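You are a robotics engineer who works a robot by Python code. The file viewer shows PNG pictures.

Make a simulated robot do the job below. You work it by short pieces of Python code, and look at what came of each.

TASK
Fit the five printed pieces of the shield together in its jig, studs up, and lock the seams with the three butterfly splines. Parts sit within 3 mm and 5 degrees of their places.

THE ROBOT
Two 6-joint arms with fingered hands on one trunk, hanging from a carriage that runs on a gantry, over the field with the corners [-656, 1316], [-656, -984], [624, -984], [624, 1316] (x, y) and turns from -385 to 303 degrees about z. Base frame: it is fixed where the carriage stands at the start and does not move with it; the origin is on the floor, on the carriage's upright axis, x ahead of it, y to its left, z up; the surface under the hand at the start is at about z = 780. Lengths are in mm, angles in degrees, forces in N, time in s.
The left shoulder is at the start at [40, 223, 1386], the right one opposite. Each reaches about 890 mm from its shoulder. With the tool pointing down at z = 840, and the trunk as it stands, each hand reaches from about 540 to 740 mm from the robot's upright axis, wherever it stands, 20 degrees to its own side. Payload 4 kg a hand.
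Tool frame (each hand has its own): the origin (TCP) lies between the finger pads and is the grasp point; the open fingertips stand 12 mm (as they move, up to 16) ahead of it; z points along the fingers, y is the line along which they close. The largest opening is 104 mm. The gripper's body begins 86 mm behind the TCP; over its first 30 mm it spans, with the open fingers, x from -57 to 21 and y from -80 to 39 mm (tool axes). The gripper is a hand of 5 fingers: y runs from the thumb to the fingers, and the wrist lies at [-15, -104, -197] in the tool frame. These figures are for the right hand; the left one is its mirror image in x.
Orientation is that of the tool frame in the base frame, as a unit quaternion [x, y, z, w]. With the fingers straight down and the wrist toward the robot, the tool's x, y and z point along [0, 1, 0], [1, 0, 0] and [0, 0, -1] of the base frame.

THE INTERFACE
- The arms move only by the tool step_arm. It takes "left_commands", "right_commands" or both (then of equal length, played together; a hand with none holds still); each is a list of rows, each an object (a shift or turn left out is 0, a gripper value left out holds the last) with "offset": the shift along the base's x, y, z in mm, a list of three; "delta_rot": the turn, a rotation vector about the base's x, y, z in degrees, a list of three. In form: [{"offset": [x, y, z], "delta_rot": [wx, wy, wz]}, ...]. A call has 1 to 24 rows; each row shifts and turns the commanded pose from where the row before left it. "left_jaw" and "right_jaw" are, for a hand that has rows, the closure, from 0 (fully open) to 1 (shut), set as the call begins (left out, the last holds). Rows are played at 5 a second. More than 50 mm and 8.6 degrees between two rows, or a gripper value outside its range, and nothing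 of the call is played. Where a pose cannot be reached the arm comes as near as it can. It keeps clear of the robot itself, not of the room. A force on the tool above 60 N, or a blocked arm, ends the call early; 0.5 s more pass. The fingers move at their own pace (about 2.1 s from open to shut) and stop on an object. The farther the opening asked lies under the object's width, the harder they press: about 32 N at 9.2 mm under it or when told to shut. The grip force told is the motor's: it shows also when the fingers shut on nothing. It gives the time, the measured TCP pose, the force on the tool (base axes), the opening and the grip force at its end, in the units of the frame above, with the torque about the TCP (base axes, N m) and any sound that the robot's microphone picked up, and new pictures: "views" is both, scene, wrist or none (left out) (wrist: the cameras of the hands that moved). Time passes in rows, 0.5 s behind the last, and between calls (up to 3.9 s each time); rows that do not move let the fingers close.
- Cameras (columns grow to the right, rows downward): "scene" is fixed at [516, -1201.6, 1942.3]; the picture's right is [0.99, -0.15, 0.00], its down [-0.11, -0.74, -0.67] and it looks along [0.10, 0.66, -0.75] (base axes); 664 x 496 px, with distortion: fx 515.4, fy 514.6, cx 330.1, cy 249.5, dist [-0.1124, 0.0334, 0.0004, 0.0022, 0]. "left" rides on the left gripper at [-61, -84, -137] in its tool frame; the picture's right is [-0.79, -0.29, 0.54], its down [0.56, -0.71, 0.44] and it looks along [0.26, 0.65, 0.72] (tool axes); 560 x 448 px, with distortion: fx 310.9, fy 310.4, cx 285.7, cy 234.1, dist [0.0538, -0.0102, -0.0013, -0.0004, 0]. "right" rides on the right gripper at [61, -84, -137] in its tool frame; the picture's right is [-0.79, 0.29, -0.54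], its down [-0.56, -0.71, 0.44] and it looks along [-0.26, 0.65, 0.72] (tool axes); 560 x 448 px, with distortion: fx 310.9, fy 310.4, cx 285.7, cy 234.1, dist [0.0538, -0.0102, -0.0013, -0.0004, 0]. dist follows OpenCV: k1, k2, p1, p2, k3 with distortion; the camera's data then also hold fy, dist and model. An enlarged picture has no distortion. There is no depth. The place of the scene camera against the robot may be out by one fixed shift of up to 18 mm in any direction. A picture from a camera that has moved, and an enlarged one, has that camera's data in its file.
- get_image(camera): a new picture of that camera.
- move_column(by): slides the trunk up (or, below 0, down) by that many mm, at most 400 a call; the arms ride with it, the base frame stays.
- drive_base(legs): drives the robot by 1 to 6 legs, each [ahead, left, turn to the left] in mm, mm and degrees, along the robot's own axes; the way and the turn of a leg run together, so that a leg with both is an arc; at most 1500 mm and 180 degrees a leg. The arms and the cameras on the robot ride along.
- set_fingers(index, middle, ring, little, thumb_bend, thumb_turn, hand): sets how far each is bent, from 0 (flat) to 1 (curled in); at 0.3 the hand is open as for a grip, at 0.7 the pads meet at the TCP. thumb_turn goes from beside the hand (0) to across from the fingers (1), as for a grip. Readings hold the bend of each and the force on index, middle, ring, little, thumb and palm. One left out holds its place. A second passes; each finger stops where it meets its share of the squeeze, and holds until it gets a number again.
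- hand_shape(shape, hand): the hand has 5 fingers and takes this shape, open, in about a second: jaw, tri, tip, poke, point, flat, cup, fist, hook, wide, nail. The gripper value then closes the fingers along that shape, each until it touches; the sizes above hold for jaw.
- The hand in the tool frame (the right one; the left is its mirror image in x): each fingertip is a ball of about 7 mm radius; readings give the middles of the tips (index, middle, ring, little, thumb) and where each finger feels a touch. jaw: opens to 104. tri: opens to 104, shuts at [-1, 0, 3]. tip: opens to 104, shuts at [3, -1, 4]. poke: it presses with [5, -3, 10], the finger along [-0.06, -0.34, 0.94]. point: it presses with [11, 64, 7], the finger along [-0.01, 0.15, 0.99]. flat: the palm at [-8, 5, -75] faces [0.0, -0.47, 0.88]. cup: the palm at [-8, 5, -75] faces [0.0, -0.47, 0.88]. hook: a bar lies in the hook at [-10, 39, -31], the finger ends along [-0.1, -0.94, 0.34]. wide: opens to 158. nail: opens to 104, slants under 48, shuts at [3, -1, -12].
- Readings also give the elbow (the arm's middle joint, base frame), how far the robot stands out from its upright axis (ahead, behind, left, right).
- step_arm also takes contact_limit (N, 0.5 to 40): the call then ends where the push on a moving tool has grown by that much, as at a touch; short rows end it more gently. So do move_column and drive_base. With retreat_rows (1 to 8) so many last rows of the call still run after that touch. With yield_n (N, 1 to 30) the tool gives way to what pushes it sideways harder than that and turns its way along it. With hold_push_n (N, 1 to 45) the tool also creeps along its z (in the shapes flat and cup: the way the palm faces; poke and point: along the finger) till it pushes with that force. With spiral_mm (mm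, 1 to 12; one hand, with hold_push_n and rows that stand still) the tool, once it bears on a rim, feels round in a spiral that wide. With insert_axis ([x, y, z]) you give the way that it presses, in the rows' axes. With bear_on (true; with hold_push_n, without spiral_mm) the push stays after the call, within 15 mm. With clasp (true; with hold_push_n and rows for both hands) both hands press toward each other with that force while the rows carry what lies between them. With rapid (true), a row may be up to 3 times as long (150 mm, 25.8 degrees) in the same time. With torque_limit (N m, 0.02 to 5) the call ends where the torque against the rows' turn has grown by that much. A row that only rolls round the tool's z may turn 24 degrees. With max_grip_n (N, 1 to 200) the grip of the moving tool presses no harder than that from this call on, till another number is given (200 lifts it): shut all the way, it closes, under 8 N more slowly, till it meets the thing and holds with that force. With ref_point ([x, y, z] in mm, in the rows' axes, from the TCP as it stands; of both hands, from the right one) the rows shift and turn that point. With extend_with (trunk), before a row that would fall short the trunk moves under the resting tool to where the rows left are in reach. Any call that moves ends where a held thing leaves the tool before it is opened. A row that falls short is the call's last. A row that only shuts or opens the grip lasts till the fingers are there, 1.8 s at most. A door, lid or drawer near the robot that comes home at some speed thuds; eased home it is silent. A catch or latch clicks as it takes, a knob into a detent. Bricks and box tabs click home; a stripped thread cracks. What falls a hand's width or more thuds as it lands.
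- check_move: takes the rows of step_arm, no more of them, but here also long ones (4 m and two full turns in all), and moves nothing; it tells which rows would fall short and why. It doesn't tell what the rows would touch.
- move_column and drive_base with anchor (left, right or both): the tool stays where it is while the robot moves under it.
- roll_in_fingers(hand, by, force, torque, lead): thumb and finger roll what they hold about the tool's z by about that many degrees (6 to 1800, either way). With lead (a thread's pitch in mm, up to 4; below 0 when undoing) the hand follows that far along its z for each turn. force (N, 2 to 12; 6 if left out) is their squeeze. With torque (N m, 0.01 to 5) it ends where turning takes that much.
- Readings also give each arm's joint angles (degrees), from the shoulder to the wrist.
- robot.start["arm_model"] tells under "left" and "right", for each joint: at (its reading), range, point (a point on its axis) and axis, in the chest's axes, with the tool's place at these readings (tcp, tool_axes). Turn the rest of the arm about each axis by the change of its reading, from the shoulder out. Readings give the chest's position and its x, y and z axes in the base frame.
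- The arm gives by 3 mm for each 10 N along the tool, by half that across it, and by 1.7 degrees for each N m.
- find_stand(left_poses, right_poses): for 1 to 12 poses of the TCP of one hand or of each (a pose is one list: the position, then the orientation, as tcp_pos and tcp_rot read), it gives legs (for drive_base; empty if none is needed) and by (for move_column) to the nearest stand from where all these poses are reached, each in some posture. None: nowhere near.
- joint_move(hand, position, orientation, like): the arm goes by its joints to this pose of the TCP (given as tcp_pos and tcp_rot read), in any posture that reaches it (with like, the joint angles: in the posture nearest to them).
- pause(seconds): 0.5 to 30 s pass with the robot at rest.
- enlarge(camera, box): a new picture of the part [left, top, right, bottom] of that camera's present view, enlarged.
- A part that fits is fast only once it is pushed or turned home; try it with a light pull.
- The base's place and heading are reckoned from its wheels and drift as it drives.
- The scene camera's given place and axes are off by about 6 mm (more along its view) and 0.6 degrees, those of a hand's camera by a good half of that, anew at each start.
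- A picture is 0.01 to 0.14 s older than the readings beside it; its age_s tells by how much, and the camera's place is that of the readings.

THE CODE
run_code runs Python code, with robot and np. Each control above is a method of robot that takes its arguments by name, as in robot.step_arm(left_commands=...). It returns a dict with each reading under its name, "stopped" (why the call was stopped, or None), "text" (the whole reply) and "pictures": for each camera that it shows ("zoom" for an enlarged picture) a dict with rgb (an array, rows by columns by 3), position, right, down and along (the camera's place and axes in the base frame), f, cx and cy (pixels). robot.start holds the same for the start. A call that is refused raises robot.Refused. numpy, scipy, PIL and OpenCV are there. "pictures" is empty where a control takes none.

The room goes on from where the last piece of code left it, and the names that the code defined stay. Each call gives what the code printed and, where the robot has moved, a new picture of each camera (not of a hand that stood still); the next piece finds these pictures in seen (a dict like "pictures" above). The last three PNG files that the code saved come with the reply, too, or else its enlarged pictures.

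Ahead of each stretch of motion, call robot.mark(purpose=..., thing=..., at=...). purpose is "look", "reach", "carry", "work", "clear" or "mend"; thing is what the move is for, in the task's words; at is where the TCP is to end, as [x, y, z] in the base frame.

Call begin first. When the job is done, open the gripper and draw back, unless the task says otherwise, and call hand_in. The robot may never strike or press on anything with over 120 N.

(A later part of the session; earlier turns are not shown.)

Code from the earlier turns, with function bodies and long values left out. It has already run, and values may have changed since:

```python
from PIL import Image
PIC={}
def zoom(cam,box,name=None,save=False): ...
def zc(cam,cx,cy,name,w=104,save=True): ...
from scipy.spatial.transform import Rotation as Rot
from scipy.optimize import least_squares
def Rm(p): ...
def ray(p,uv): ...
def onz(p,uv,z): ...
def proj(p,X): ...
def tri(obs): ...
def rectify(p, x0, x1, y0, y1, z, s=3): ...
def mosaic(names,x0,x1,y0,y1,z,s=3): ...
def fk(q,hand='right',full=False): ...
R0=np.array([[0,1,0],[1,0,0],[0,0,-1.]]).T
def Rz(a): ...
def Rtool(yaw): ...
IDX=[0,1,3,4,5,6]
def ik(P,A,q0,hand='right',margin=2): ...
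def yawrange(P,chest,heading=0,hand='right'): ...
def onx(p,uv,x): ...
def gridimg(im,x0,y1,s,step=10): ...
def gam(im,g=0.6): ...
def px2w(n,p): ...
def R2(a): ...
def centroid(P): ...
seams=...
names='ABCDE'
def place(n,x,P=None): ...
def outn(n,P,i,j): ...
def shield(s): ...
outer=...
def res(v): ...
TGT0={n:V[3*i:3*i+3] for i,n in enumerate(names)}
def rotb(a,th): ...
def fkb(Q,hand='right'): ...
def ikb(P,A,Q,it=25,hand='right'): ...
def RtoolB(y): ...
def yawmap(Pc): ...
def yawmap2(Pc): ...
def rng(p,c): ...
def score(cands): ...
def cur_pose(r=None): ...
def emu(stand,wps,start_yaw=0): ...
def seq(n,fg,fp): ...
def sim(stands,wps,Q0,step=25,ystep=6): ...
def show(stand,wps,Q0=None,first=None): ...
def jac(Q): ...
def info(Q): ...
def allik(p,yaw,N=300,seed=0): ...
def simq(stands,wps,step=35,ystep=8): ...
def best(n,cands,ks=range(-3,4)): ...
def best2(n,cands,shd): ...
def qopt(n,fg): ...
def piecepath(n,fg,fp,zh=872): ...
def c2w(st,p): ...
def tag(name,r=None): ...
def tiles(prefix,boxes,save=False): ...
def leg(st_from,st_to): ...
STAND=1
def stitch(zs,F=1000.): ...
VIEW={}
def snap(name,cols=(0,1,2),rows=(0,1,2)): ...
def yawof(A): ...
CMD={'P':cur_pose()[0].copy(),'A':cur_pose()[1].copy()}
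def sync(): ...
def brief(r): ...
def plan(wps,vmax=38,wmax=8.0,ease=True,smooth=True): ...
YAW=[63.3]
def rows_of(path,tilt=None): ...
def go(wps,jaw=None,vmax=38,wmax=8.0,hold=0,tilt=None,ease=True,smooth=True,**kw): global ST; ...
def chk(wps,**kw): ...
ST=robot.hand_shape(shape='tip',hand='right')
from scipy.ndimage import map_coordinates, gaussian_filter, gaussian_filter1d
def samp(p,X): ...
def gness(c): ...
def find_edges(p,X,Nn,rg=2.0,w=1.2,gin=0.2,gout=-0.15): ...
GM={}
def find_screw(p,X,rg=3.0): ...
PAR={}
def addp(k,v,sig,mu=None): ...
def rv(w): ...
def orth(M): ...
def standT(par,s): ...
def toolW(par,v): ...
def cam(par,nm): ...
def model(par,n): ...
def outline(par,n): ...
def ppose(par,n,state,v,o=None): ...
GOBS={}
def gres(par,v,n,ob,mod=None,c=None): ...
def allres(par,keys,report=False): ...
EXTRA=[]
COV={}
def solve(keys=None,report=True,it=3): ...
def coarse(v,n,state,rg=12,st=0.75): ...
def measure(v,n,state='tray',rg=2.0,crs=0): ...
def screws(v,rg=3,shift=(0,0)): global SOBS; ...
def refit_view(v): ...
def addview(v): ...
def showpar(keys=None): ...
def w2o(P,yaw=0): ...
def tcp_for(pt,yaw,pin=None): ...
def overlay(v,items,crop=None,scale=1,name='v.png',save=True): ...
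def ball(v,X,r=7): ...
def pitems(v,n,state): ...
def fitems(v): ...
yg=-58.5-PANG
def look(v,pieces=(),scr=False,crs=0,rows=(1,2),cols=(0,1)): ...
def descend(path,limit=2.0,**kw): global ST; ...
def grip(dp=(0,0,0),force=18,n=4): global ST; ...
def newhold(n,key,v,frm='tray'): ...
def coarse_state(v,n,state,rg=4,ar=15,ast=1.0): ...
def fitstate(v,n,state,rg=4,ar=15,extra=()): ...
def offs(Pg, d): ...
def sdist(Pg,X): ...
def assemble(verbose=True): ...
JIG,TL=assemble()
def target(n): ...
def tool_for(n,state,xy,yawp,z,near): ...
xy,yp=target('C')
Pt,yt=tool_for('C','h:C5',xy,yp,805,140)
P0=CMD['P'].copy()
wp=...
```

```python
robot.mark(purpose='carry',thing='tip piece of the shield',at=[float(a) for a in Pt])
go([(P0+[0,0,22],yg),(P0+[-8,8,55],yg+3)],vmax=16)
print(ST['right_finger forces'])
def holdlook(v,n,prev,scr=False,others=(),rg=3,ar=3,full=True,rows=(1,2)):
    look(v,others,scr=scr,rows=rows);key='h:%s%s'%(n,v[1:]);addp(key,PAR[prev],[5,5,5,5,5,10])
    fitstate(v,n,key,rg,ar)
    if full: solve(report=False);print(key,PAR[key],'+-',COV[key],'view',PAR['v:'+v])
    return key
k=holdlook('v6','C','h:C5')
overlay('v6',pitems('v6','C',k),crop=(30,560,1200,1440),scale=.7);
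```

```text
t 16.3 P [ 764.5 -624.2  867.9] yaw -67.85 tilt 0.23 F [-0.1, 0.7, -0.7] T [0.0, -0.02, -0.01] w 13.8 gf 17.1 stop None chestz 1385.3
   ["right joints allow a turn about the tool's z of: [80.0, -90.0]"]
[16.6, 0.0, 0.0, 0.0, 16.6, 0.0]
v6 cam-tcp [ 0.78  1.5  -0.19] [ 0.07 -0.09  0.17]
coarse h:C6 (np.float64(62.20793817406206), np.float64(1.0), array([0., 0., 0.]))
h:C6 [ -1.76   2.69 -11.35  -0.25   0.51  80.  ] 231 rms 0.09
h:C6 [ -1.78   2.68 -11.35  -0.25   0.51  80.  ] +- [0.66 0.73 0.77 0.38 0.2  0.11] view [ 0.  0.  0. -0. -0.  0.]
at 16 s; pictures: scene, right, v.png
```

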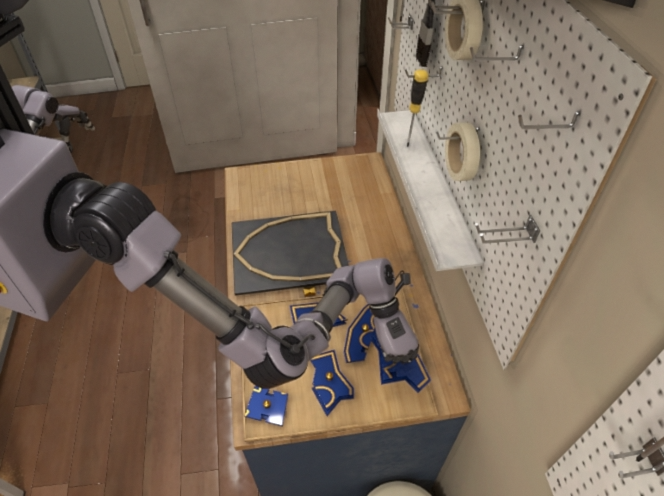

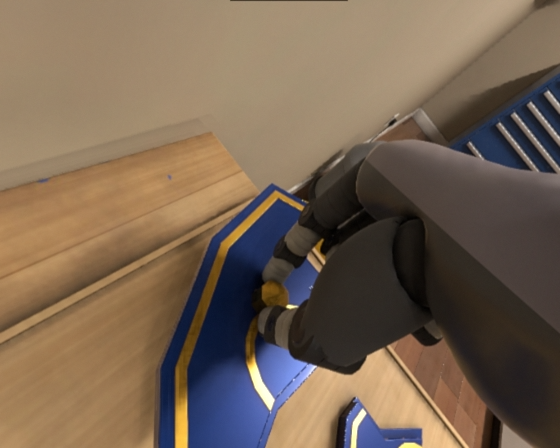

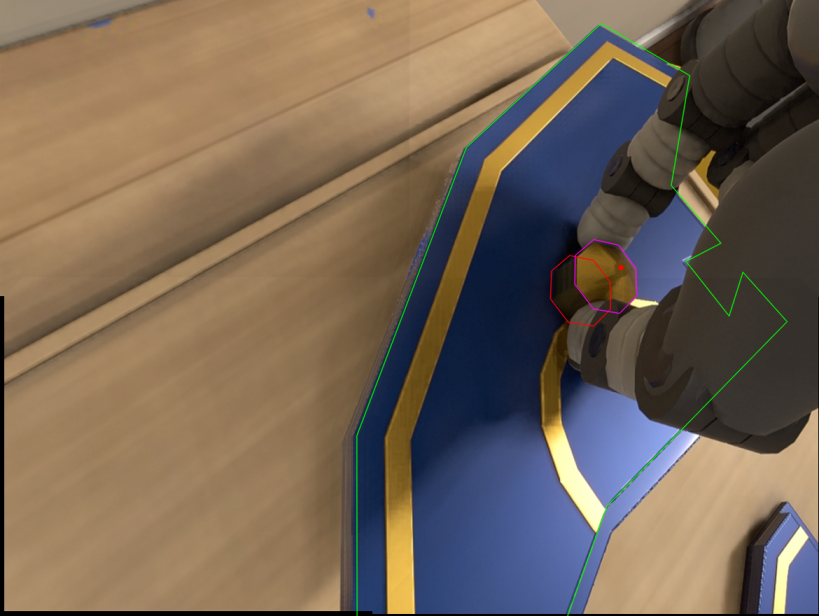

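```python
xy,yp=target('C');Pt,yt=tool_for('C',k,xy,yp,804,140);P0=CMD['P'].copy()
robot.mark(purpose='carry',thing='tip piece of the shield',at=[float(a) for a in Pt])
wp=[(np.r_[(P0[:2]+Pt[:2])/2+[10,5],882],(yg+yt)/2),(Pt+[8,-10,52],yt-5),(Pt+[0,0,20],yt)]
go(wp,wmax=8.4)
k=holdlook('v7','C',k,scr=True,rows=(0,1,2));print(screws('v7',2));solve();showpar(['hc','zt','zs','v:v7',k])
def jitems(z=None):
    S_=PAR['scr'].reshape(-1,2);z=PAR['zs'][0] if z is None else z
    return [(np.r_[q,z][None],(255,0,0),False) for q in S_]
def titem(n,z=804,col=(255,255,0)):
    xy,yp=target(n);return [(outline(PAR,n)@Rz(yp).T+np.r_[xy,z],col,True)]
JIG,TL=assemble(False)
t,R=ppose(PAR,'C',k,'v7');print('piece',t,Rot.from_matrix(R).as_euler('zyx',degrees=True),'target',target('C'))
overlay('v7',pitems('v7','C',k)+jitems(),crop=(30,300,1200,1440),scale=.8);
```

```text
t 19.6 P [ 625.2 -408.2  882.5] yaw 37.02 tilt 0.16 F [-0.8, -0.9, -2.0] T [0.04, -0.02, -0.01] w 14.0 gf 18.0 stop None chestz 1385.3
   ["right joints allow a turn about the tool's z of: [100.0, -140.0]"]
t 22.6 P [ 474.2 -218.4  834.5] yaw 136.52 tilt 0.16 F [-0.4, 1.2, -1.3] T [-0.01, 0.0, 0.02] w 14.0 gf 17.4 stop None chestz 1385.3
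   ["right joints allow a turn about the tool's z of: [90.0, -100.0]"]
v7 cam-tcp [-0.4  -0.69  1.07] [-0.05  0.03  0.05]
[(4, [0.1, 2.3]), (5, [0.2, 2.3]), (6, [0.2, 2.3])]
coarse h:C7 (np.float64(39.3139732064551), np.float64(-2.0), array([ 0., -1.,  0.]))
h:C7 [ -1.98   3.17 -11.76   0.01   0.64  77.16] 163 rms 0.10
h:C7 [ -1.83   3.4  -11.73   0.01   0.64  77.16] +- [0.56 0.62 0.74 0.45 0.2  0.11] view [ 0.02 -0.58 -0.25 -0.01 -0.01 -0.01]
[(4, [-0.0, -0.0]), (5, [-0.0, 0.0]), (6, [0.0, 0.0])]
screws v0 6 rms 0.07; screws v1 8 rms 0.04; screws v7 3 rms 0.01; v0 A 357 rms 0.13; v0 B 372 rms 0.29; v0 D 146 rms 0.10; v1 A 152 rms 0.17; v2 C 266 rms 0.12; v0 E 44 rms 0.08; v1 B 72 rms 0.07; v3 C 240 rms 0.10; v4 C 227 rms 0.09; v5 C 237 rms 0.11; v6 C 231 rms 0.09; v7 C 163 rms 0.10; 
hc [ 0.9   0.15  0.42 -0.37  0.18 -0.2 ] +- [0.62 0.63 0.57 0.11 0.1  0.13]
zt [799.68] +- [0.7]
zs [803.71] +- [0.7]
v:v7 [ 0.02 -0.58 -0.25 -0.01 -0.01 -0.01] +- [0.55 0.52 0.41 0.12 0.11 0.09]
h:C7 [ -1.83   3.4  -11.73   0.01   0.64  77.16] +- [0.56 0.62 0.74 0.45 0.2  0.11]
piece [ 473.02 -223.02  823.04] [-146.3    -0.52   -0.33] target (array([ 473.76, -221.64]), np.float64(-143.76731273552164))
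at 23 s; pictures: scene, right, v.png
```

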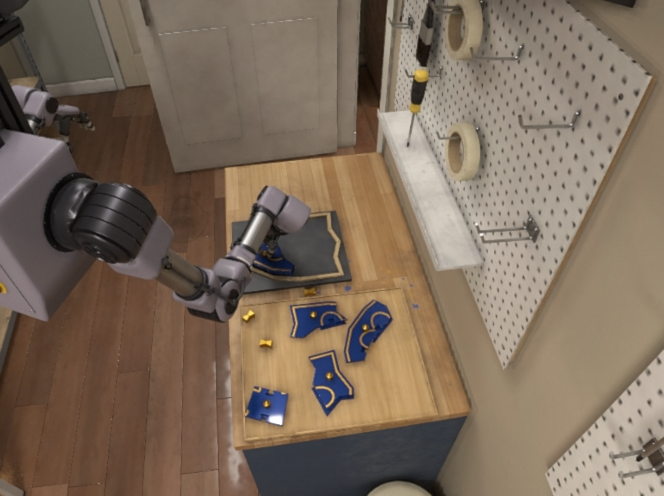

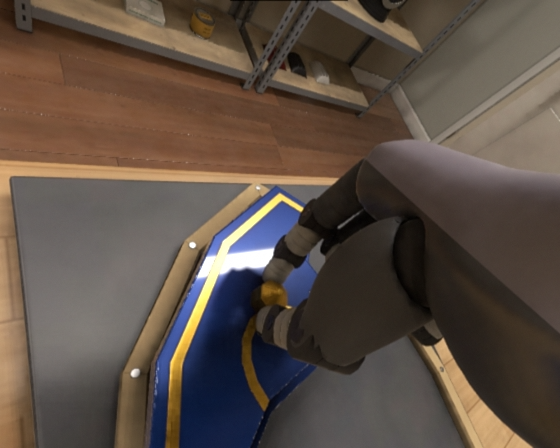

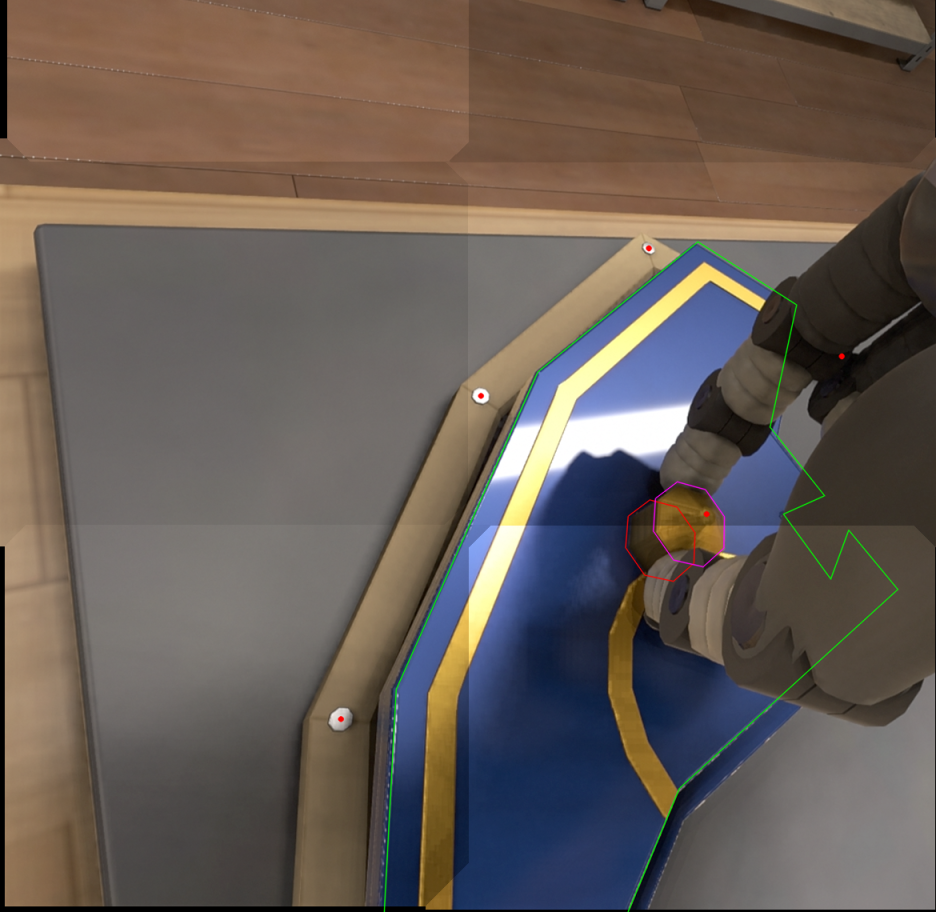

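```python
def snap(name,cols=(0,1,2),rows=(0,1,2)):
    zs=[]
    T_=[(i,j) for j in rows for i in cols]
    if 2 in rows and 2 not in cols: T_.append((2,2))
    for i,j in T_:
        x0=[0,170,360][i] ;y0=[0,144,288][j]
        zs.append(zoom('right',[x0,y0,x0+200,y0+160]))
    p=stitch(zs);PIC[name]=p;P,A=cur_pose()
    VIEW[name]=dict(P=P,A=A,stand=STAND)
    return p
def pyaw(R): return np.degrees(np.arctan2(R[1,0],R[0,0]))
def servo(v,n,key,ztop,tg=None):
    """commanded pose that brings the held piece to its place, its face at ztop"""
    t,R=ppose(PAR,n,key,v);xy,yp=target(n) if tg is None else tg
    dy=(yp-pyaw(R)+180)%360-180;P,A=toolW(PAR,v)
    Pn=np.r_[xy,ztop]+Rz(dy)@(P-t);d=standT(PAR,STAND)[0].T@(Pn-P)
    print('%s off by'%n,(t[:2]-xy).round(2),'yaw %.2f'%-dy,'z %.1f'%t[2],'normal',np.degrees(R[:2,2]).round(2))
    return CMD['P']+d,YAW[0]+dy
Pn,yn=servo('v7','C',k,808.5)
descend([[*Pn[:2],Pn[2]+12,yn-0.8],[*Pn[:2],Pn[2]+9,yn],[*Pn[:2],Pn[2]+5,yn],[*Pn[:2],Pn[2]+2,yn],[*Pn,yn]],2.5)
k=holdlook('v8','C',k,scr=True)
JIG,TL=assemble(False);Pn,yn=servo('v8','C',k,803)
overlay('v8',pitems('v8','C',k)+jitems(),crop=(30,500,1200,1440),scale=.9);
```

```text
C off by [-0.74 -1.38] yaw -2.53 z 823.0 normal [-0.52  0.33]
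t 24.1 P [ 475.6 -217.4  820.4] yaw 138.93 tilt 0.11 F [0.7, 0.8, -1.0] T [0.02, -0.02, 0.0] w 14.0 gf 18.6 stop None chestz 1385.3
   ["right joints allow a turn about the tool's z of: [90.0, -80.0]"]
v8 cam-tcp [-0.14 -0.99  0.55] [-0.06  0.03  0.13]
[(1, [0.7, -0.7]), (4, [0.8, -0.4]), (5, [0.5, -0.2])]
coarse h:C8 (np.float64(46.14761368741472), np.float64(0.0), array([0., 0., 0.]))
h:C8 [ -1.82   3.5  -11.64   0.01   0.72  77.03] 180 rms 0.11
h:C8 [ -1.77   3.38 -11.65   0.01   0.71  77.05] +- [0.54 0.6  0.74 0.45 0.19 0.11] view [-0.27  0.14  0.14  0.02  0.02  0.06]
C off by [-0.19 -0.01] yaw -0.21 z 809.2 normal [-0.6   0.44]
at 24 s; pictures: scene, right, v.png
```

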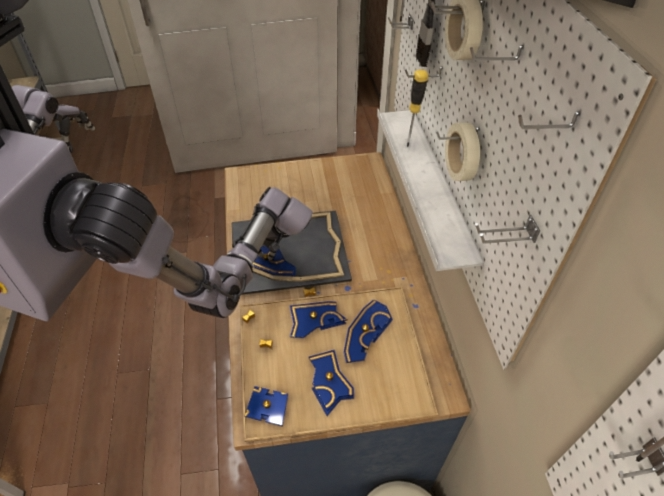

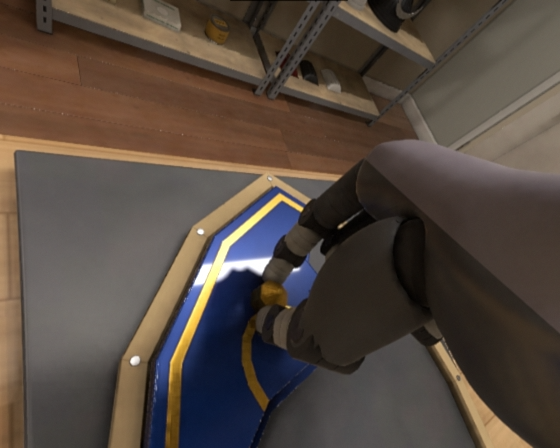

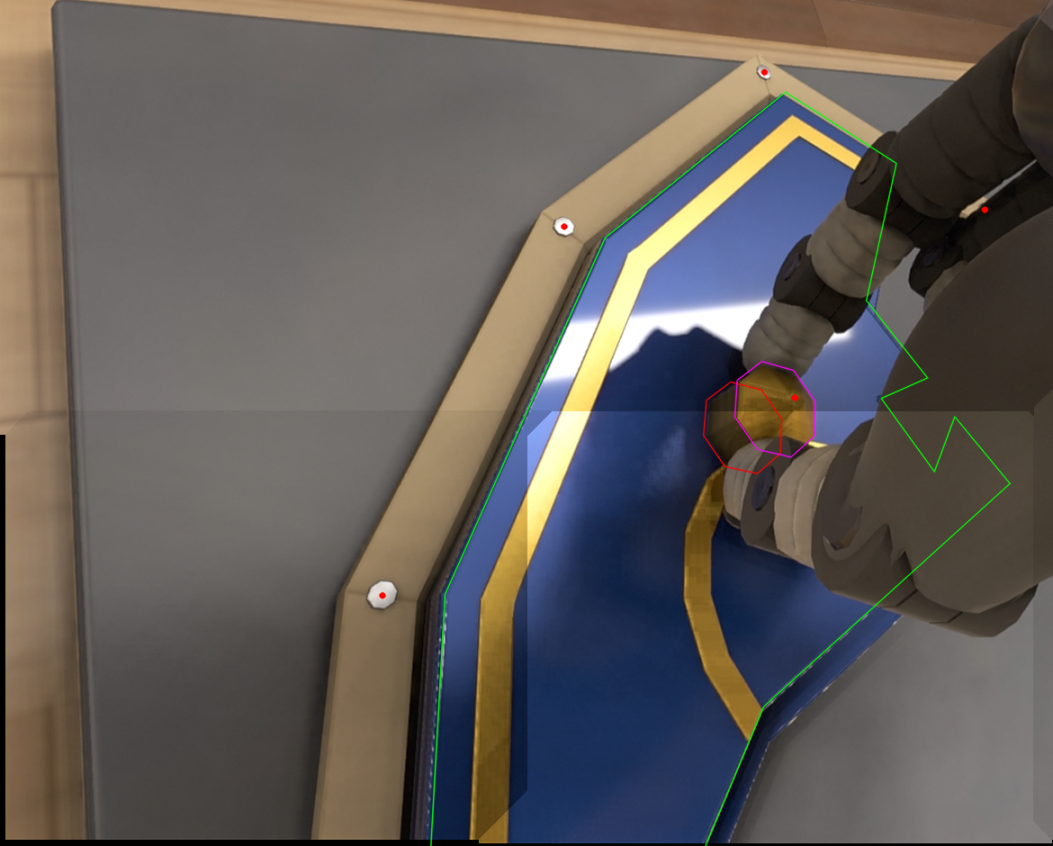

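```python
descend([[*Pn[:2],Pn[2]+dz,yn] for dz in (4.5,3,2,1,0,-1,-2,-3,-4,-5,-6)],3.0)
k=holdlook('v9','C',k,scr=True)
Pn,yn=servo('v9','C',k,803)
```

```text
t 25.5 P [ 475.7 -216.9  818.9] yaw 138.93 tilt 0.11 F [-0.1, -0.2, 0.5] T [0.02, 0.01, 0.06] w 14.1 gf 18.0 stop stopped in row 5 (right hand): the force on the tool changed by as much as was asked; the commanded pose now lies on the row's line, as far along as the tool got chestz 1385.3
   ["right joints allow a turn about the tool's z of: [90.0, -70.0]", "stopped in row 5 (right hand): the force on the tool changed by as much as was asked; the commanded pose now lies on the row's line, as far along as the tool got"]
v9 cam-tcp [ 1.22 -1.04 -0.42] [0.   0.07 0.16]
[(1, [0.9, 1.6]), (4, [-0.1, 1.0]), (5, [-0.1, 0.7]), (6, [0.1, 0.5])]
coarse h:C9 (np.float64(44.07896220729063), np.float64(0.0), array([-1.,  0.,  0.]))
h:C9 [ -1.7    3.56 -11.56  -0.31  -0.18  77.09] 181 rms 0.12
h:C9 [ -1.77   3.54 -11.59  -0.3   -0.18  77.11] +- [0.52 0.59 0.72 0.48 0.2  0.11] view [-0.17 -0.27 -0.51 -0.04  0.02  0.09]
C off by [ 0.58 -0.08] yaw -0.12 z 806.6 normal [-0.1  -0.36]
at 25 s; pictures: scene, 111_zoom.png, 112_zoom.png, 113_zoom.png
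```

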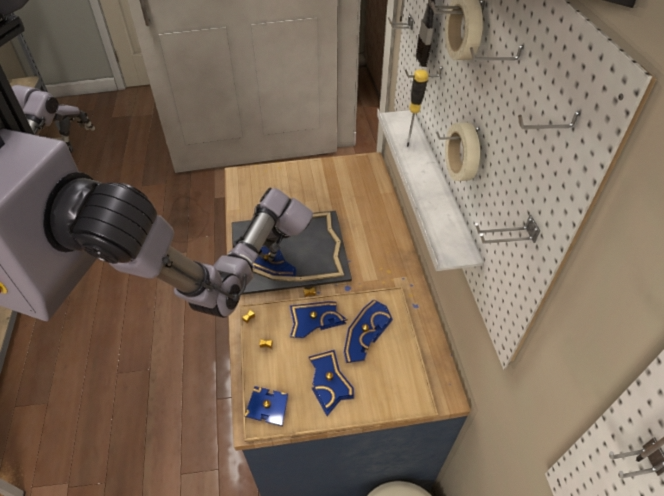

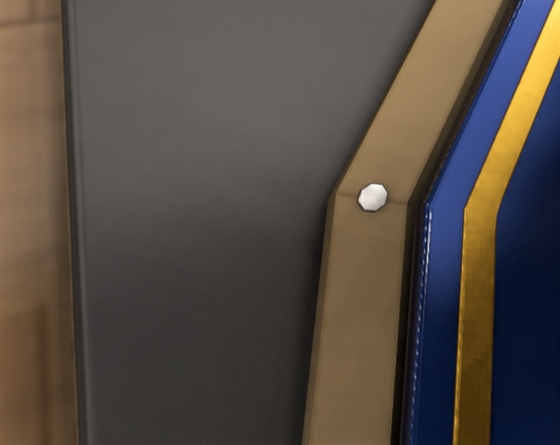

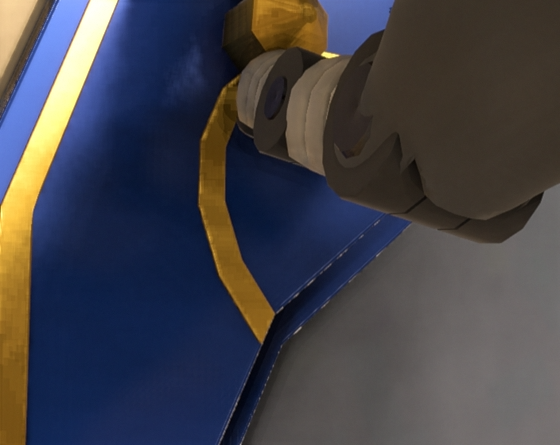

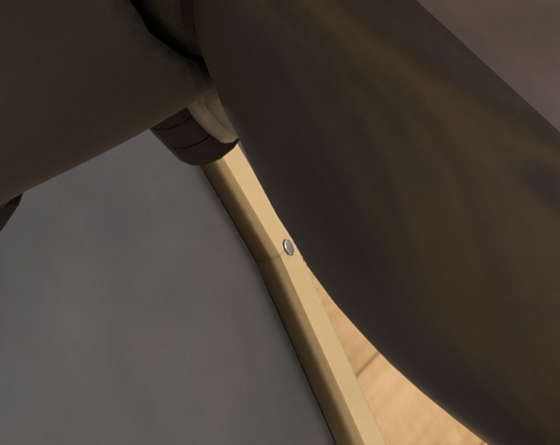

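```python
ZP=806.6
def step(dp=(0,0,0),dyaw=0,n=2,**kw):
    global ST
    ST=robot.step_arm(right_commands=[dict(offset=[float(a) for a in dp],delta_rot=[0,0,float(dyaw)])]+[dict(offset=[0,0,0])]*n,**kw)
    CMD['P']=CMD['P']+np.array(dp);CMD['A']=Rz(dyaw)@CMD['A'];YAW[0]+=dyaw;brief(ST)
print(CMD['P'])
step((-0.8,0,-0.6),0.1,2,right_jaw=1.0,max_grip_n=5)
print(ST['right_finger forces'],ST['right_fingertips'][0],ST['right_fingertips'][4])
k=holdlook('v10','C',k,scr=True);servo('v10','C',k,ZP)
Image.fromarray(PIC['v10']['rgb'][500::3,::3]).save('v.png')
```

```text
[ 475.78 -218.35  818.9 ]
t 26.5 P [ 476.4 -217.7  818.3] yaw 139.03 tilt 0.11 F [0.8, -0.3, 1.7] T [0.0, 0.01, 0.05] w 14.0 gf 5.4 stop None chestz 1385.3
   ["right joints allow a turn about the tool's z of: [90.0, -70.0]"]
[6.7, 0.0, 0.0, 0.0, 6.8, 0.1] [5.5, 10.7, 3.9] [1.1, -16.0, 3.1]
v10 cam-tcp [-2.51  0.82 -0.62] [-0.02 -0.05  0.23]
[(1, [-0.3, -1.1]), (4, [0.2, -0.9]), (5, [-0.0, -0.6]), (6, [-0.2, -0.5])]
coarse h:C10 (np.float64(43.24307906356416), np.float64(0.0), array([ 0., -1.,  0.]))
h:C10 [ -2.28   3.91 -11.85  -0.43  -0.26  77.02] 172 rms 0.10
h:C10 [ -2.26   3.89 -11.84  -0.43  -0.26  77.02] +- [0.51 0.58 0.72 0.47 0.2  0.1 ] view [0.15 0.35 0.33 0.01 0.03 0.01]
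C off by [-0.1   0.09] yaw -0.14 z 806.5 normal [-0.18 -0.54]
at 26 s; pictures: scene, v.png
```

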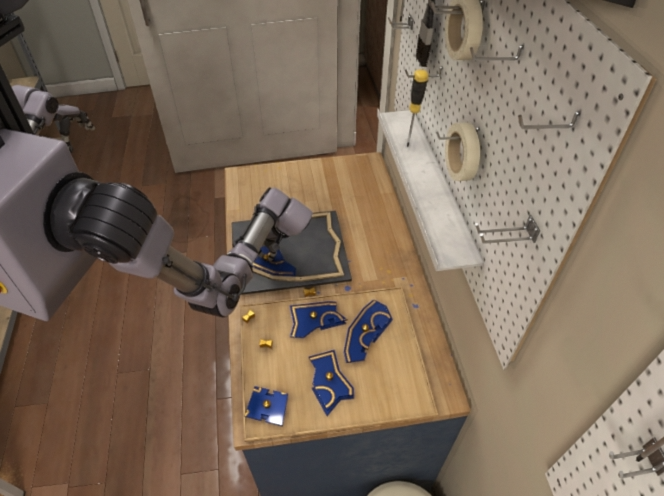

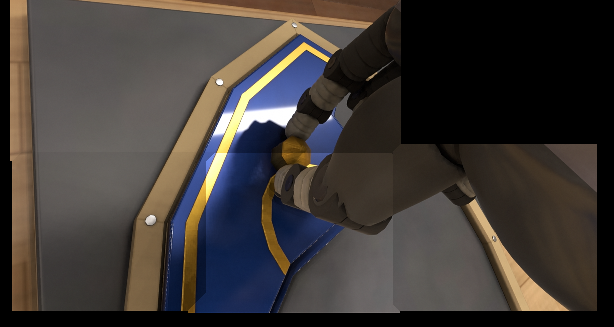

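```python
robot.mark(purpose='clear',thing='tip piece of the shield',at=[float(a) for a in CMD['P']+[0,0,50]])
def release(n,hk,v,jaw=0.68):
    t,R=ppose(PAR,n,hk,list(VIEW)[-1])
    global ST
    ST=robot.step_arm(right_commands=[dict(offset=[0,0,0])]*2+[dict(offset=[0,0,2]),dict(offset=[0,0,6])],right_jaw=jaw);CMD['P']=CMD['P']+[0,0,8];brief(ST)
    key='p:'+n;addp(key,np.r_[t[:2],ZP,0,0,pyaw(R)],[5,5,1.5,.3,.3,5])
    look(v,scr=True);solve(['v:'+v],False);fitstate(v,n,key,3,3);solve(report=False);placed(n)
def placed(n):
    global JIG,TL
    JIG,TL=assemble(False)
    e=PAR['p:'+n];xy,yp=target(n);print(n,'placed off',(e[:2]-xy).round(2),'yaw %.2f'%((e[5]-yp+180)%360-180),'z %.1f'%e[2],'tilt',e[3:5])
release('C',k,'v11')
overlay('v11',pitems('v11','C','p:C')+jitems(),crop=(30,500,1800,1440),scale=.5);
```

```text
t 28.7 P [ 475.  -218.6  825.9] yaw 138.93 tilt 0.11 F [0.7, 0.6, -0.1] T [0.01, -0.02, 0.0] w 34.3 gf 0.1 stop None chestz 1385.3
   ["right joints allow a turn about the tool's z of: [90.0, -80.0]"]
v11 cam-tcp [-0.39  1.14 -0.96] [-0.06  0.02  0.07]
[(1, [-0.1, -0.8]), (4, [-0.1, -0.6]), (5, [-0.1, -0.6]), (6, [-0.2, -0.6])]
coarse p:C (np.float64(45.43223229820291), np.float64(0.0), array([0., 0., 0.]))
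p:C [ 474.46 -221.43  806.61    0.13    0.02 -143.89] 180 rms 0.11
C placed off [-0.06  0.13] yaw -0.18 z 806.6 tilt [0.13 0.01]
at 29 s; pictures: scene, right, v.png
```

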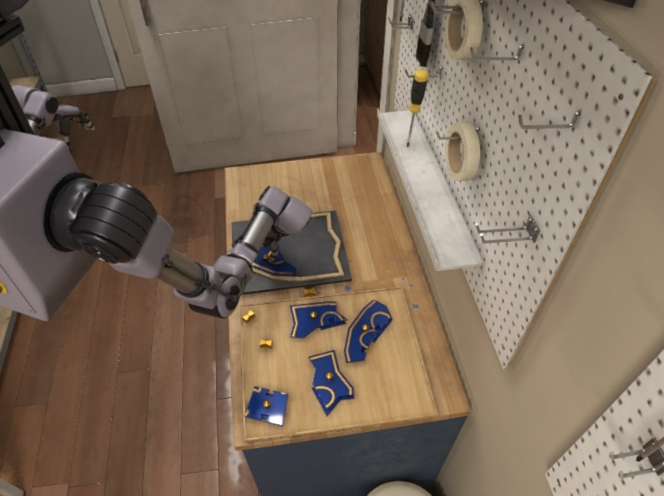

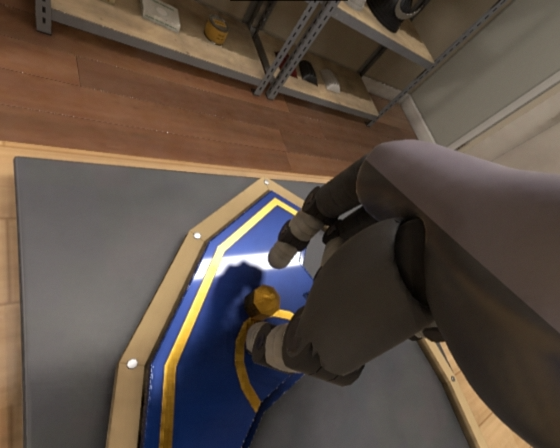

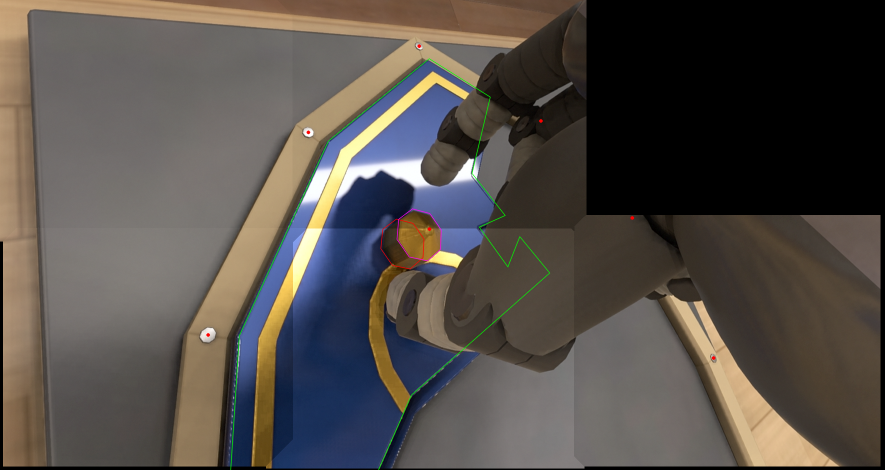

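```python
PIN=np.array([3.2,-1.7,3.6]);PANG=17.
def flatyaw(n,near):
    # tool yaw whose pinch line is square to two flats of the stud, in the tray
    y=22.5-TL[n][2]-PANG
    return y+45*round((near-y)/45)
st1=(54.7,-552.3,63.37,1385.3)
oB=model(PAR,'B')[0];yg=flatyaw('B',86);print(oB,yg)
H=tcp_for(oB+[0,0,34],yg);xy,yp=target('B');yt=yg+yp;Pt=tcp_for(np.r_[xy,ZP+8],yt)
P0=CMD['P'].copy()
wp=[(P0+[2,-2,28],YAW[0]-1),(np.r_[(P0[:2]+H[:2])/2,875],(YAW[0]+yg)/2),(H+[-8,8,22],yg+1),(H,yg)]
chk(wp+[(H-[0,0,26],yg),(H+[0,0,35],yg),(Pt+[0,0,55],yt),(Pt,yt)])
Qn=np.array(ST['right_joint angles'])[IDX]
show(st1,wp+[(H-[0,0,26],yg),(H+[0,0,35],yg),(Pt+[0,0,55],yt),(Pt,yt)],Qn,(P0,YAW[0]))
```

```text
[ 710.78 -493.33  799.75] 86.12527361688018
27 rows
every row is in reach
[ 477. -220.  854.] 138 Q [ 15.   8.  85.  44. -89. -73.] e 0.0 sv 106 dq 7 mg 26 [ 158. -274. -321.]
[ 595. -355.  875.] 113 Q [ -5.  39.  99.  66. -66. -49.] e 0.0 sv 83 dq 5 mg 27 [  45. -439. -270.]
[ 706. -484.  859.] 87 Q [-24.  61.  90.  87. -34. -41.] e 0.0 sv 43 dq 6 mg 42 [  -1. -525. -163.]
[ 714. -492.  837.] 86 Q [-21.  57.  84.  88. -36. -47.] e 0.0 sv 45 dq 6 mg 45 [   3. -512. -185.]
[ 714. -492.  811.] 86 Q [-16.  52.  79.  86. -39. -52.] e 0.0 sv 48 dq 6 mg 50 [  10. -495. -212.]
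[ 714. -492.  872.] 86 Q [-28.  66.  91.  92. -30. -41.] e 0.0 sv 39 dq 8 mg 38 [   2. -537. -138.]
[ 523. -119.  873.] 51 Q [ 19.  -9.  73. -19. -57.  18.] e 0.0 sv 43 dq 13 mg 14 [ 180. -172. -312.]
[ 523. -119.  818.] 51 Q [ 20.  -7.  61. -21. -47.  23.] e 0.0 sv 73 dq 6 mg 15 [ 185. -178. -310.]
at 29 s; pictures: scene
```

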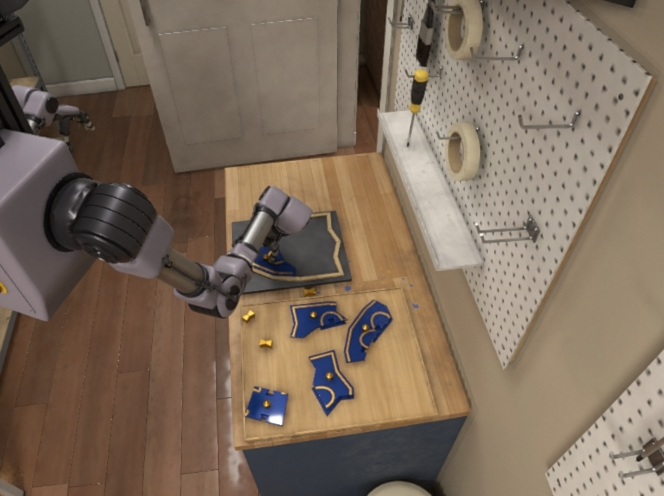

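```python
robot.mark(purpose='reach',thing='long side piece of the shield',at=[float(a) for a in H-[0,0,26]])
go(wp,jaw=0.68)
look('v12',[('B','tray'),('A','tray')],crs=4,scr=True);solve(['v:v12'],False);measure('v12','B');measure('v12','A');solve();showpar(['hc','zt','v:v12'])
def to_grasp(v,n,yg,h=12.4):
    o=model(PAR,n)[0];T=tcp_for(o+[0,0,h-PIN[2]],yg);P,A=toolW(PAR,v)
    dy=(yg-yawof(A)+180)%360-180;d=standT(PAR,STAND)[0].T@(T-P);print('to go',d,'dyaw %.2f'%dy)
    return CMD['P']+d,YAW[0]+dy
Pn,yn=to_grasp('v12','B',yg)
overlay('v12',pitems('v12','B','tray')+fitems('v12'),crop=(30,500,1800,1440),scale=.6);
```

```text
t 31.6 P [ 713.2 -488.9  836. ] yaw 86.22 tilt 0.11 F [-0.7, -0.7, 0.1] T [0.01, 0.02, 0.01] w 34.3 gf 0.1 stop None chestz 1385.3
   ["right joints allow a turn about the tool's z of: [220.0, -90.0]"]
v12 cam-tcp [-0.06 -0.61 -1.3 ] [0.04 0.07 0.  ]
[]
coarse v12 B [ 0.5  -0.25  0.  ] 90
coarse v12 A [-4. -4.  0.] 0
screws v0 6 rms 0.07; screws v1 8 rms 0.04; screws v7 3 rms 0.03; screws v8 3 rms 0.01; screws v9 4 rms 0.02; screws v10 4 rms 0.01; screws v11 4 rms 0.01; v0 A 357 rms 0.13; v0 B 372 rms 0.29; v0 D 146 rms 0.10; v1 A 152 rms 0.17; v2 C 266 rms 0.12; v0 E 44 rms 0.08; v1 B 72 rms 0.07; v3 C 240 rms 0.10; v4 C 227 rms 0.09; v5 C 237 rms 0.11; v6 C 231 rms 0.09; v7 C 163 rms 0.10; v8 C 180 rms 0.11; v9 C 181 rms 0.12; v10 C 172 rms 0.10; v11 C 180 rms 0.11; v12 B 293 rms 0.08; 
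hc [ 0.98  0.16  0.54 -0.35  0.17 -0.21] +- [0.47 0.45 0.46 0.08 0.07 0.08]
zt [799.71] +- [0.6]
v:v12 [-0.17  0.16  0.04 -0.    0.01 -0.04] +- [0.47 0.44 0.29 0.11 0.11 0.06]
to go [  1.18  -2.83 -23.28] dyaw -0.05
at 32 s; pictures: scene, right, v.png
```

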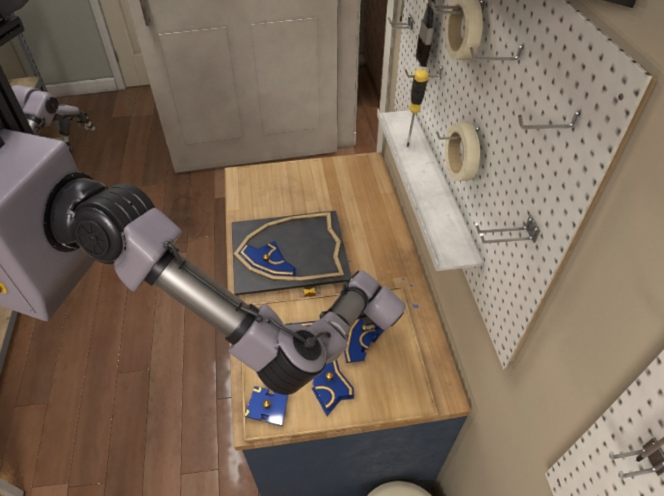

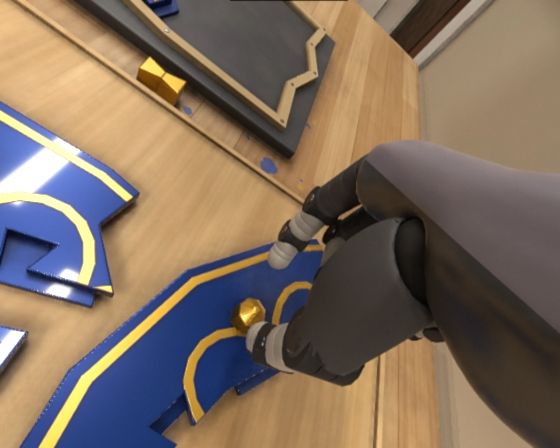

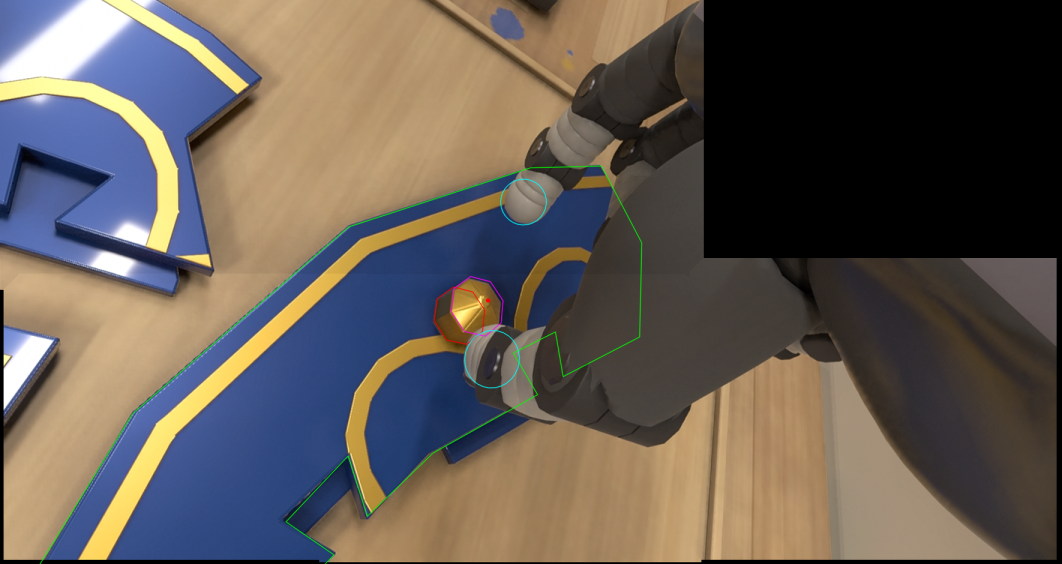

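```python
def coarse(v,n,state,rg=12,st=0.75):
    c=cam(PAR,v);o,L=model(PAR,n);t,R=ppose(PAR,n,state,v,o);k=slice(None,None,3 if n!='E' else 1)
    X=L[k]@R.T+t;Nn=GM[n]['N'][k]@R.T
    g=np.arange(-rg,rg+.1,st);D=np.array([[a,b,0] for a in g for b in g])
    gi=gness(samp(c,X[None]+D[:,None]-1.5*Nn));go_=gness(samp(c,X[None]+D[:,None]+1.5*Nn))
    s=((gi>(0.15 if rg<=5 else .3))&(go_<-0.12)).sum(1).astype(float);s=gaussian_filter(s.reshape(len(g),-1),1).ravel()
    return D[s.argmax()],s.max()
def measure(v,n,state='tray',rg=2.0,crs=0):
    if 'fl' not in PIC[v]: PIC[v]['fl']=PIC[v]['rgb'].astype(np.float32)
    c=cam(PAR,v);o,L=model(PAR,n);t,R=ppose(PAR,n,state,v,o)
    X=L@R.T+t;Nn=GM[n]['N']@R.T
    if crs:
        d,s=coarse(v,n,state,crs);X=X+d
    e=find_edges(c,X,Nn,rg,gin=0.15,gout=-0.12);k=~np.isnan(e)&((X-c['position'])@c['along']>40)
    if k.sum()<12: GOBS.pop((v,n),None);return 0
    GOBS[(v,n)]=dict(state=state,i=np.where(k)[0],uv=proj(c,X[k]+e[k,None]*Nn[k]));return k.sum()
def brief(r):
    P,A=cur_pose(r);tl=np.degrees(np.arccos(np.clip(-A[2,2],-1,1)))
    print('t',r['t'],'P',P,'yaw %.2f tilt %.2f'%(yawof(A),tl),'F',r['right_contact_force'],'w',r['right_grip_width'],'gf',r['right_finger_force'],'stop',r['stopped'],'chestz',r['chest position'][2])
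    extra=[l for l in r['text'].split('\n') if not any(l.startswith(k) for k in ('t:','left_','right_','trunk travel','robot x','stands out','chest ','right joints allow','stopped in'))]
    if extra: print('  ',extra)
print(measure('v12','A'))
def lower(Pn,yn,limit=3.0,dzs=(17,12,7,3,1,0)):
    return descend([[*Pn[:2],Pn[2]+dz,yn] for dz in dzs if Pn[2]+dz<CMD['P'][2]],limit)
lower(Pn,yn)
look('v13',[('B','tray'),('A','tray')],crs=3);solve(['v:v13'],False);measure('v13','B');measure('v13','A');solve(report=False)
Pn,yn=to_grasp('v13','B',yg);d=Pn-CMD['P']
if np.abs(d).max()<2:
    grip(d);look('v14');newhold('B','h:B14','v14');print(PAR['h:B14']);k='h:B14';fitstate('v14','B',k,3,12)
    overlay('v14',pitems('v14','B',k)+fitems('v14'),crop=(30,500,1200,1440),scale=.7)
```

```text
0
t 33.2 P [ 715.9 -493.7  813.8] yaw 86.22 tilt 0.23 F [-0.3, 0.1, -0.3] w 34.3 gf 0.1 stop None chestz 1385.3
v13 cam-tcp [-0.73 -0.34 -1.22] [ 0.07 -0.01 -0.03]
to go [-1.35  1.45 -1.06] dyaw -0.07
t 34.7 P [ 712.9 -492.4  812.3] yaw 86.22 tilt 0.23 F [0.9, 0.1, 0.0] w 15.3 gf 18.1 stop None chestz 1385.3
[13.8, 0.0, 0.0, 0.0, 13.8, 0.0] [7.6, 11.2, 4.6] [-2.0, -14.0, 2.8]
v14 cam-tcp [ 0.89 -0.11 -1.68] [ 0.13 -0.06  0.05]
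[ -1.11   2.39 -11.78   0.     0.   -86.24]
coarse h:B14 (np.float64(71.53473259596839), np.float64(5.0), array([1., 2., 0.]))
h:B14 [  0.29   1.71 -11.24  -0.69   0.19 -81.52] 261 rms 0.18
at 35 s; pictures: scene, right, v.png
```

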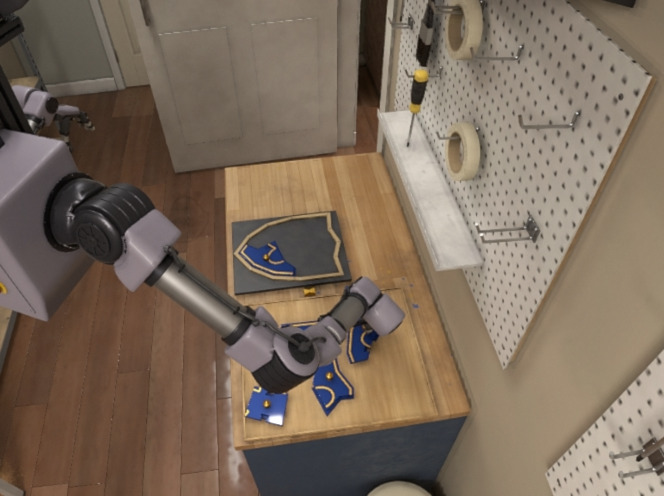

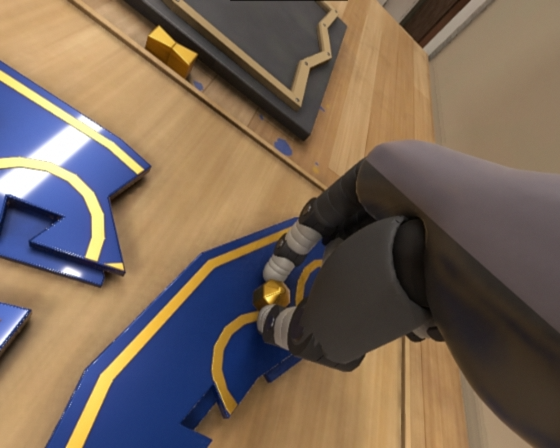

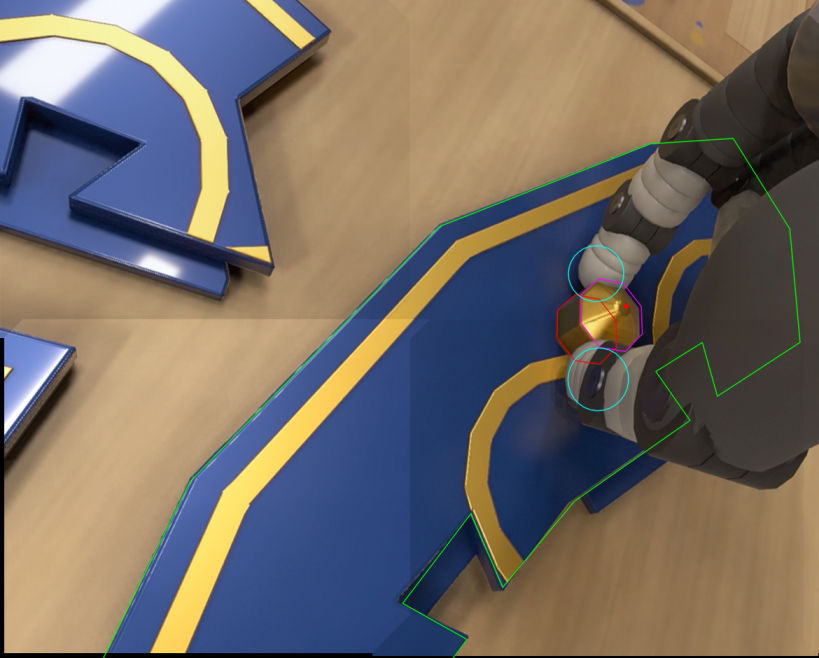

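```python
ims=[overlay(v,pitems(v,'A','tray'),crop=(0,400,700,1000),scale=.8,save=False) for v in ('v12','v14')]
Image.fromarray(np.hstack(ims)).save('v.png')
c=cam(PAR,'v14');o,L=model(PAR,'A');X=L+o
uv=proj(c,X);kk=(uv[:,0]>50)&(uv[:,1]>520)&(uv[:,1]<1400);print(kk.sum())
print(samp(c,(X-1.2*GM['A']['N'])[kk][:5]),samp(c,(X+1.2*GM['A']['N'])[kk][:5]))
```

```text
35
[[176.16 139.39  95.65]
 [162.32 127.56  86.  ]
 [160.   125.    84.23]
 [158.93 124.61  84.04]
 [157.79 123.9   82.9 ]] [[164.61 130.48  87.61]
 [164.19 129.27  87.26]
 [162.   126.03  85.06]
 [159.67 124.59  83.67]
 [160.99 125.99  84.23]]
at 35 s; pictures: v.png
```

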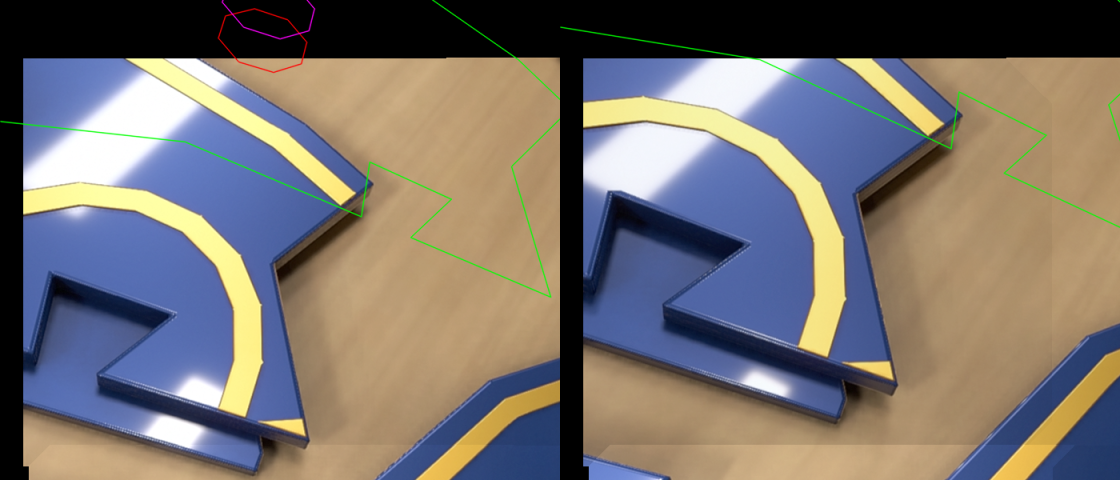

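```python
c=cam(PAR,'v14');print('tip now',onz(c,[((890-560)/.8,400+376/.8)],PAR['zt'][0]),'was',outline(PAR,'A')[4]+model(PAR,'A')[0])
tipn=onz(c,[((891-560)/.8,400+378/.8)],PAR['zt'][0])[0];cor=onz(c,[((962-560)/.8,400+114/.8)],PAR['zt'][0])[0]
OL=outline(PAR,'A');a=np.degrees(np.arctan2(*(cor-tipn)[1::-1])-np.arctan2(*(OL[2]-OL[4])[1::-1]))
addp('t:A',np.r_[(tipn-Rz(a)@OL[4])[:2],PAR['zt'][0],0,0,a],[5,5,.5,.2,.2,5]);print(PAR['t:A'])
fitstate('v14','A','t:A',3,3)
for v in ('v12','v13'): measure(v,'A','t:A',crs=3)
solve();print(PAR['t:A'],'moved by',PAR['t:A'][:3]-model(PAR,'A')[0])
z=zoom('scene',[220,200,440,440],'sN',True)
```

```text
tip now [[ 639.92 -512.42  799.68]] was [ 670.8  -456.02  799.68]
[ 553.64 -488.79  799.68    0.      0.     -1.14]
coarse t:A (np.float64(26.586868142671467), np.float64(1.0), array([ 1., -3.,  0.]))
t:A [ 554.3  -490.82  799.4     0.      0.07    0.03] 87 rms 0.13
screws v0 6 rms 0.07; screws v1 8 rms 0.04; screws v7 3 rms 0.03; screws v8 3 rms 0.02; screws v9 4 rms 0.02; screws v10 4 rms 0.01; screws v11 4 rms 0.01; v0 A 357 rms 0.13; v0 B 372 rms 0.29; v0 D 146 rms 0.10; v1 A 152 rms 0.17; v2 C 266 rms 0.12; v0 E 44 rms 0.08; v1 B 72 rms 0.07; v3 C 240 rms 0.10; v4 C 227 rms 0.09; v5 C 237 rms 0.11; v6 C 231 rms 0.09; v7 C 163 rms 0.10; v8 C 180 rms 0.11; v9 C 181 rms 0.12; v10 C 172 rms 0.10; v11 C 180 rms 0.11; v12 B 293 rms 0.08; v13 B 273 rms 0.23; v14 B 261 rms 0.18; v14 A 87 rms 0.13; v12 A 111 rms 0.12; v13 A 87 rms 0.13; 
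[ 554.27 -490.49  799.47    0.06    0.09   -0.02] moved by [-29.47 -56.6   -0.49]
at 35 s; pictures: sN.png
```

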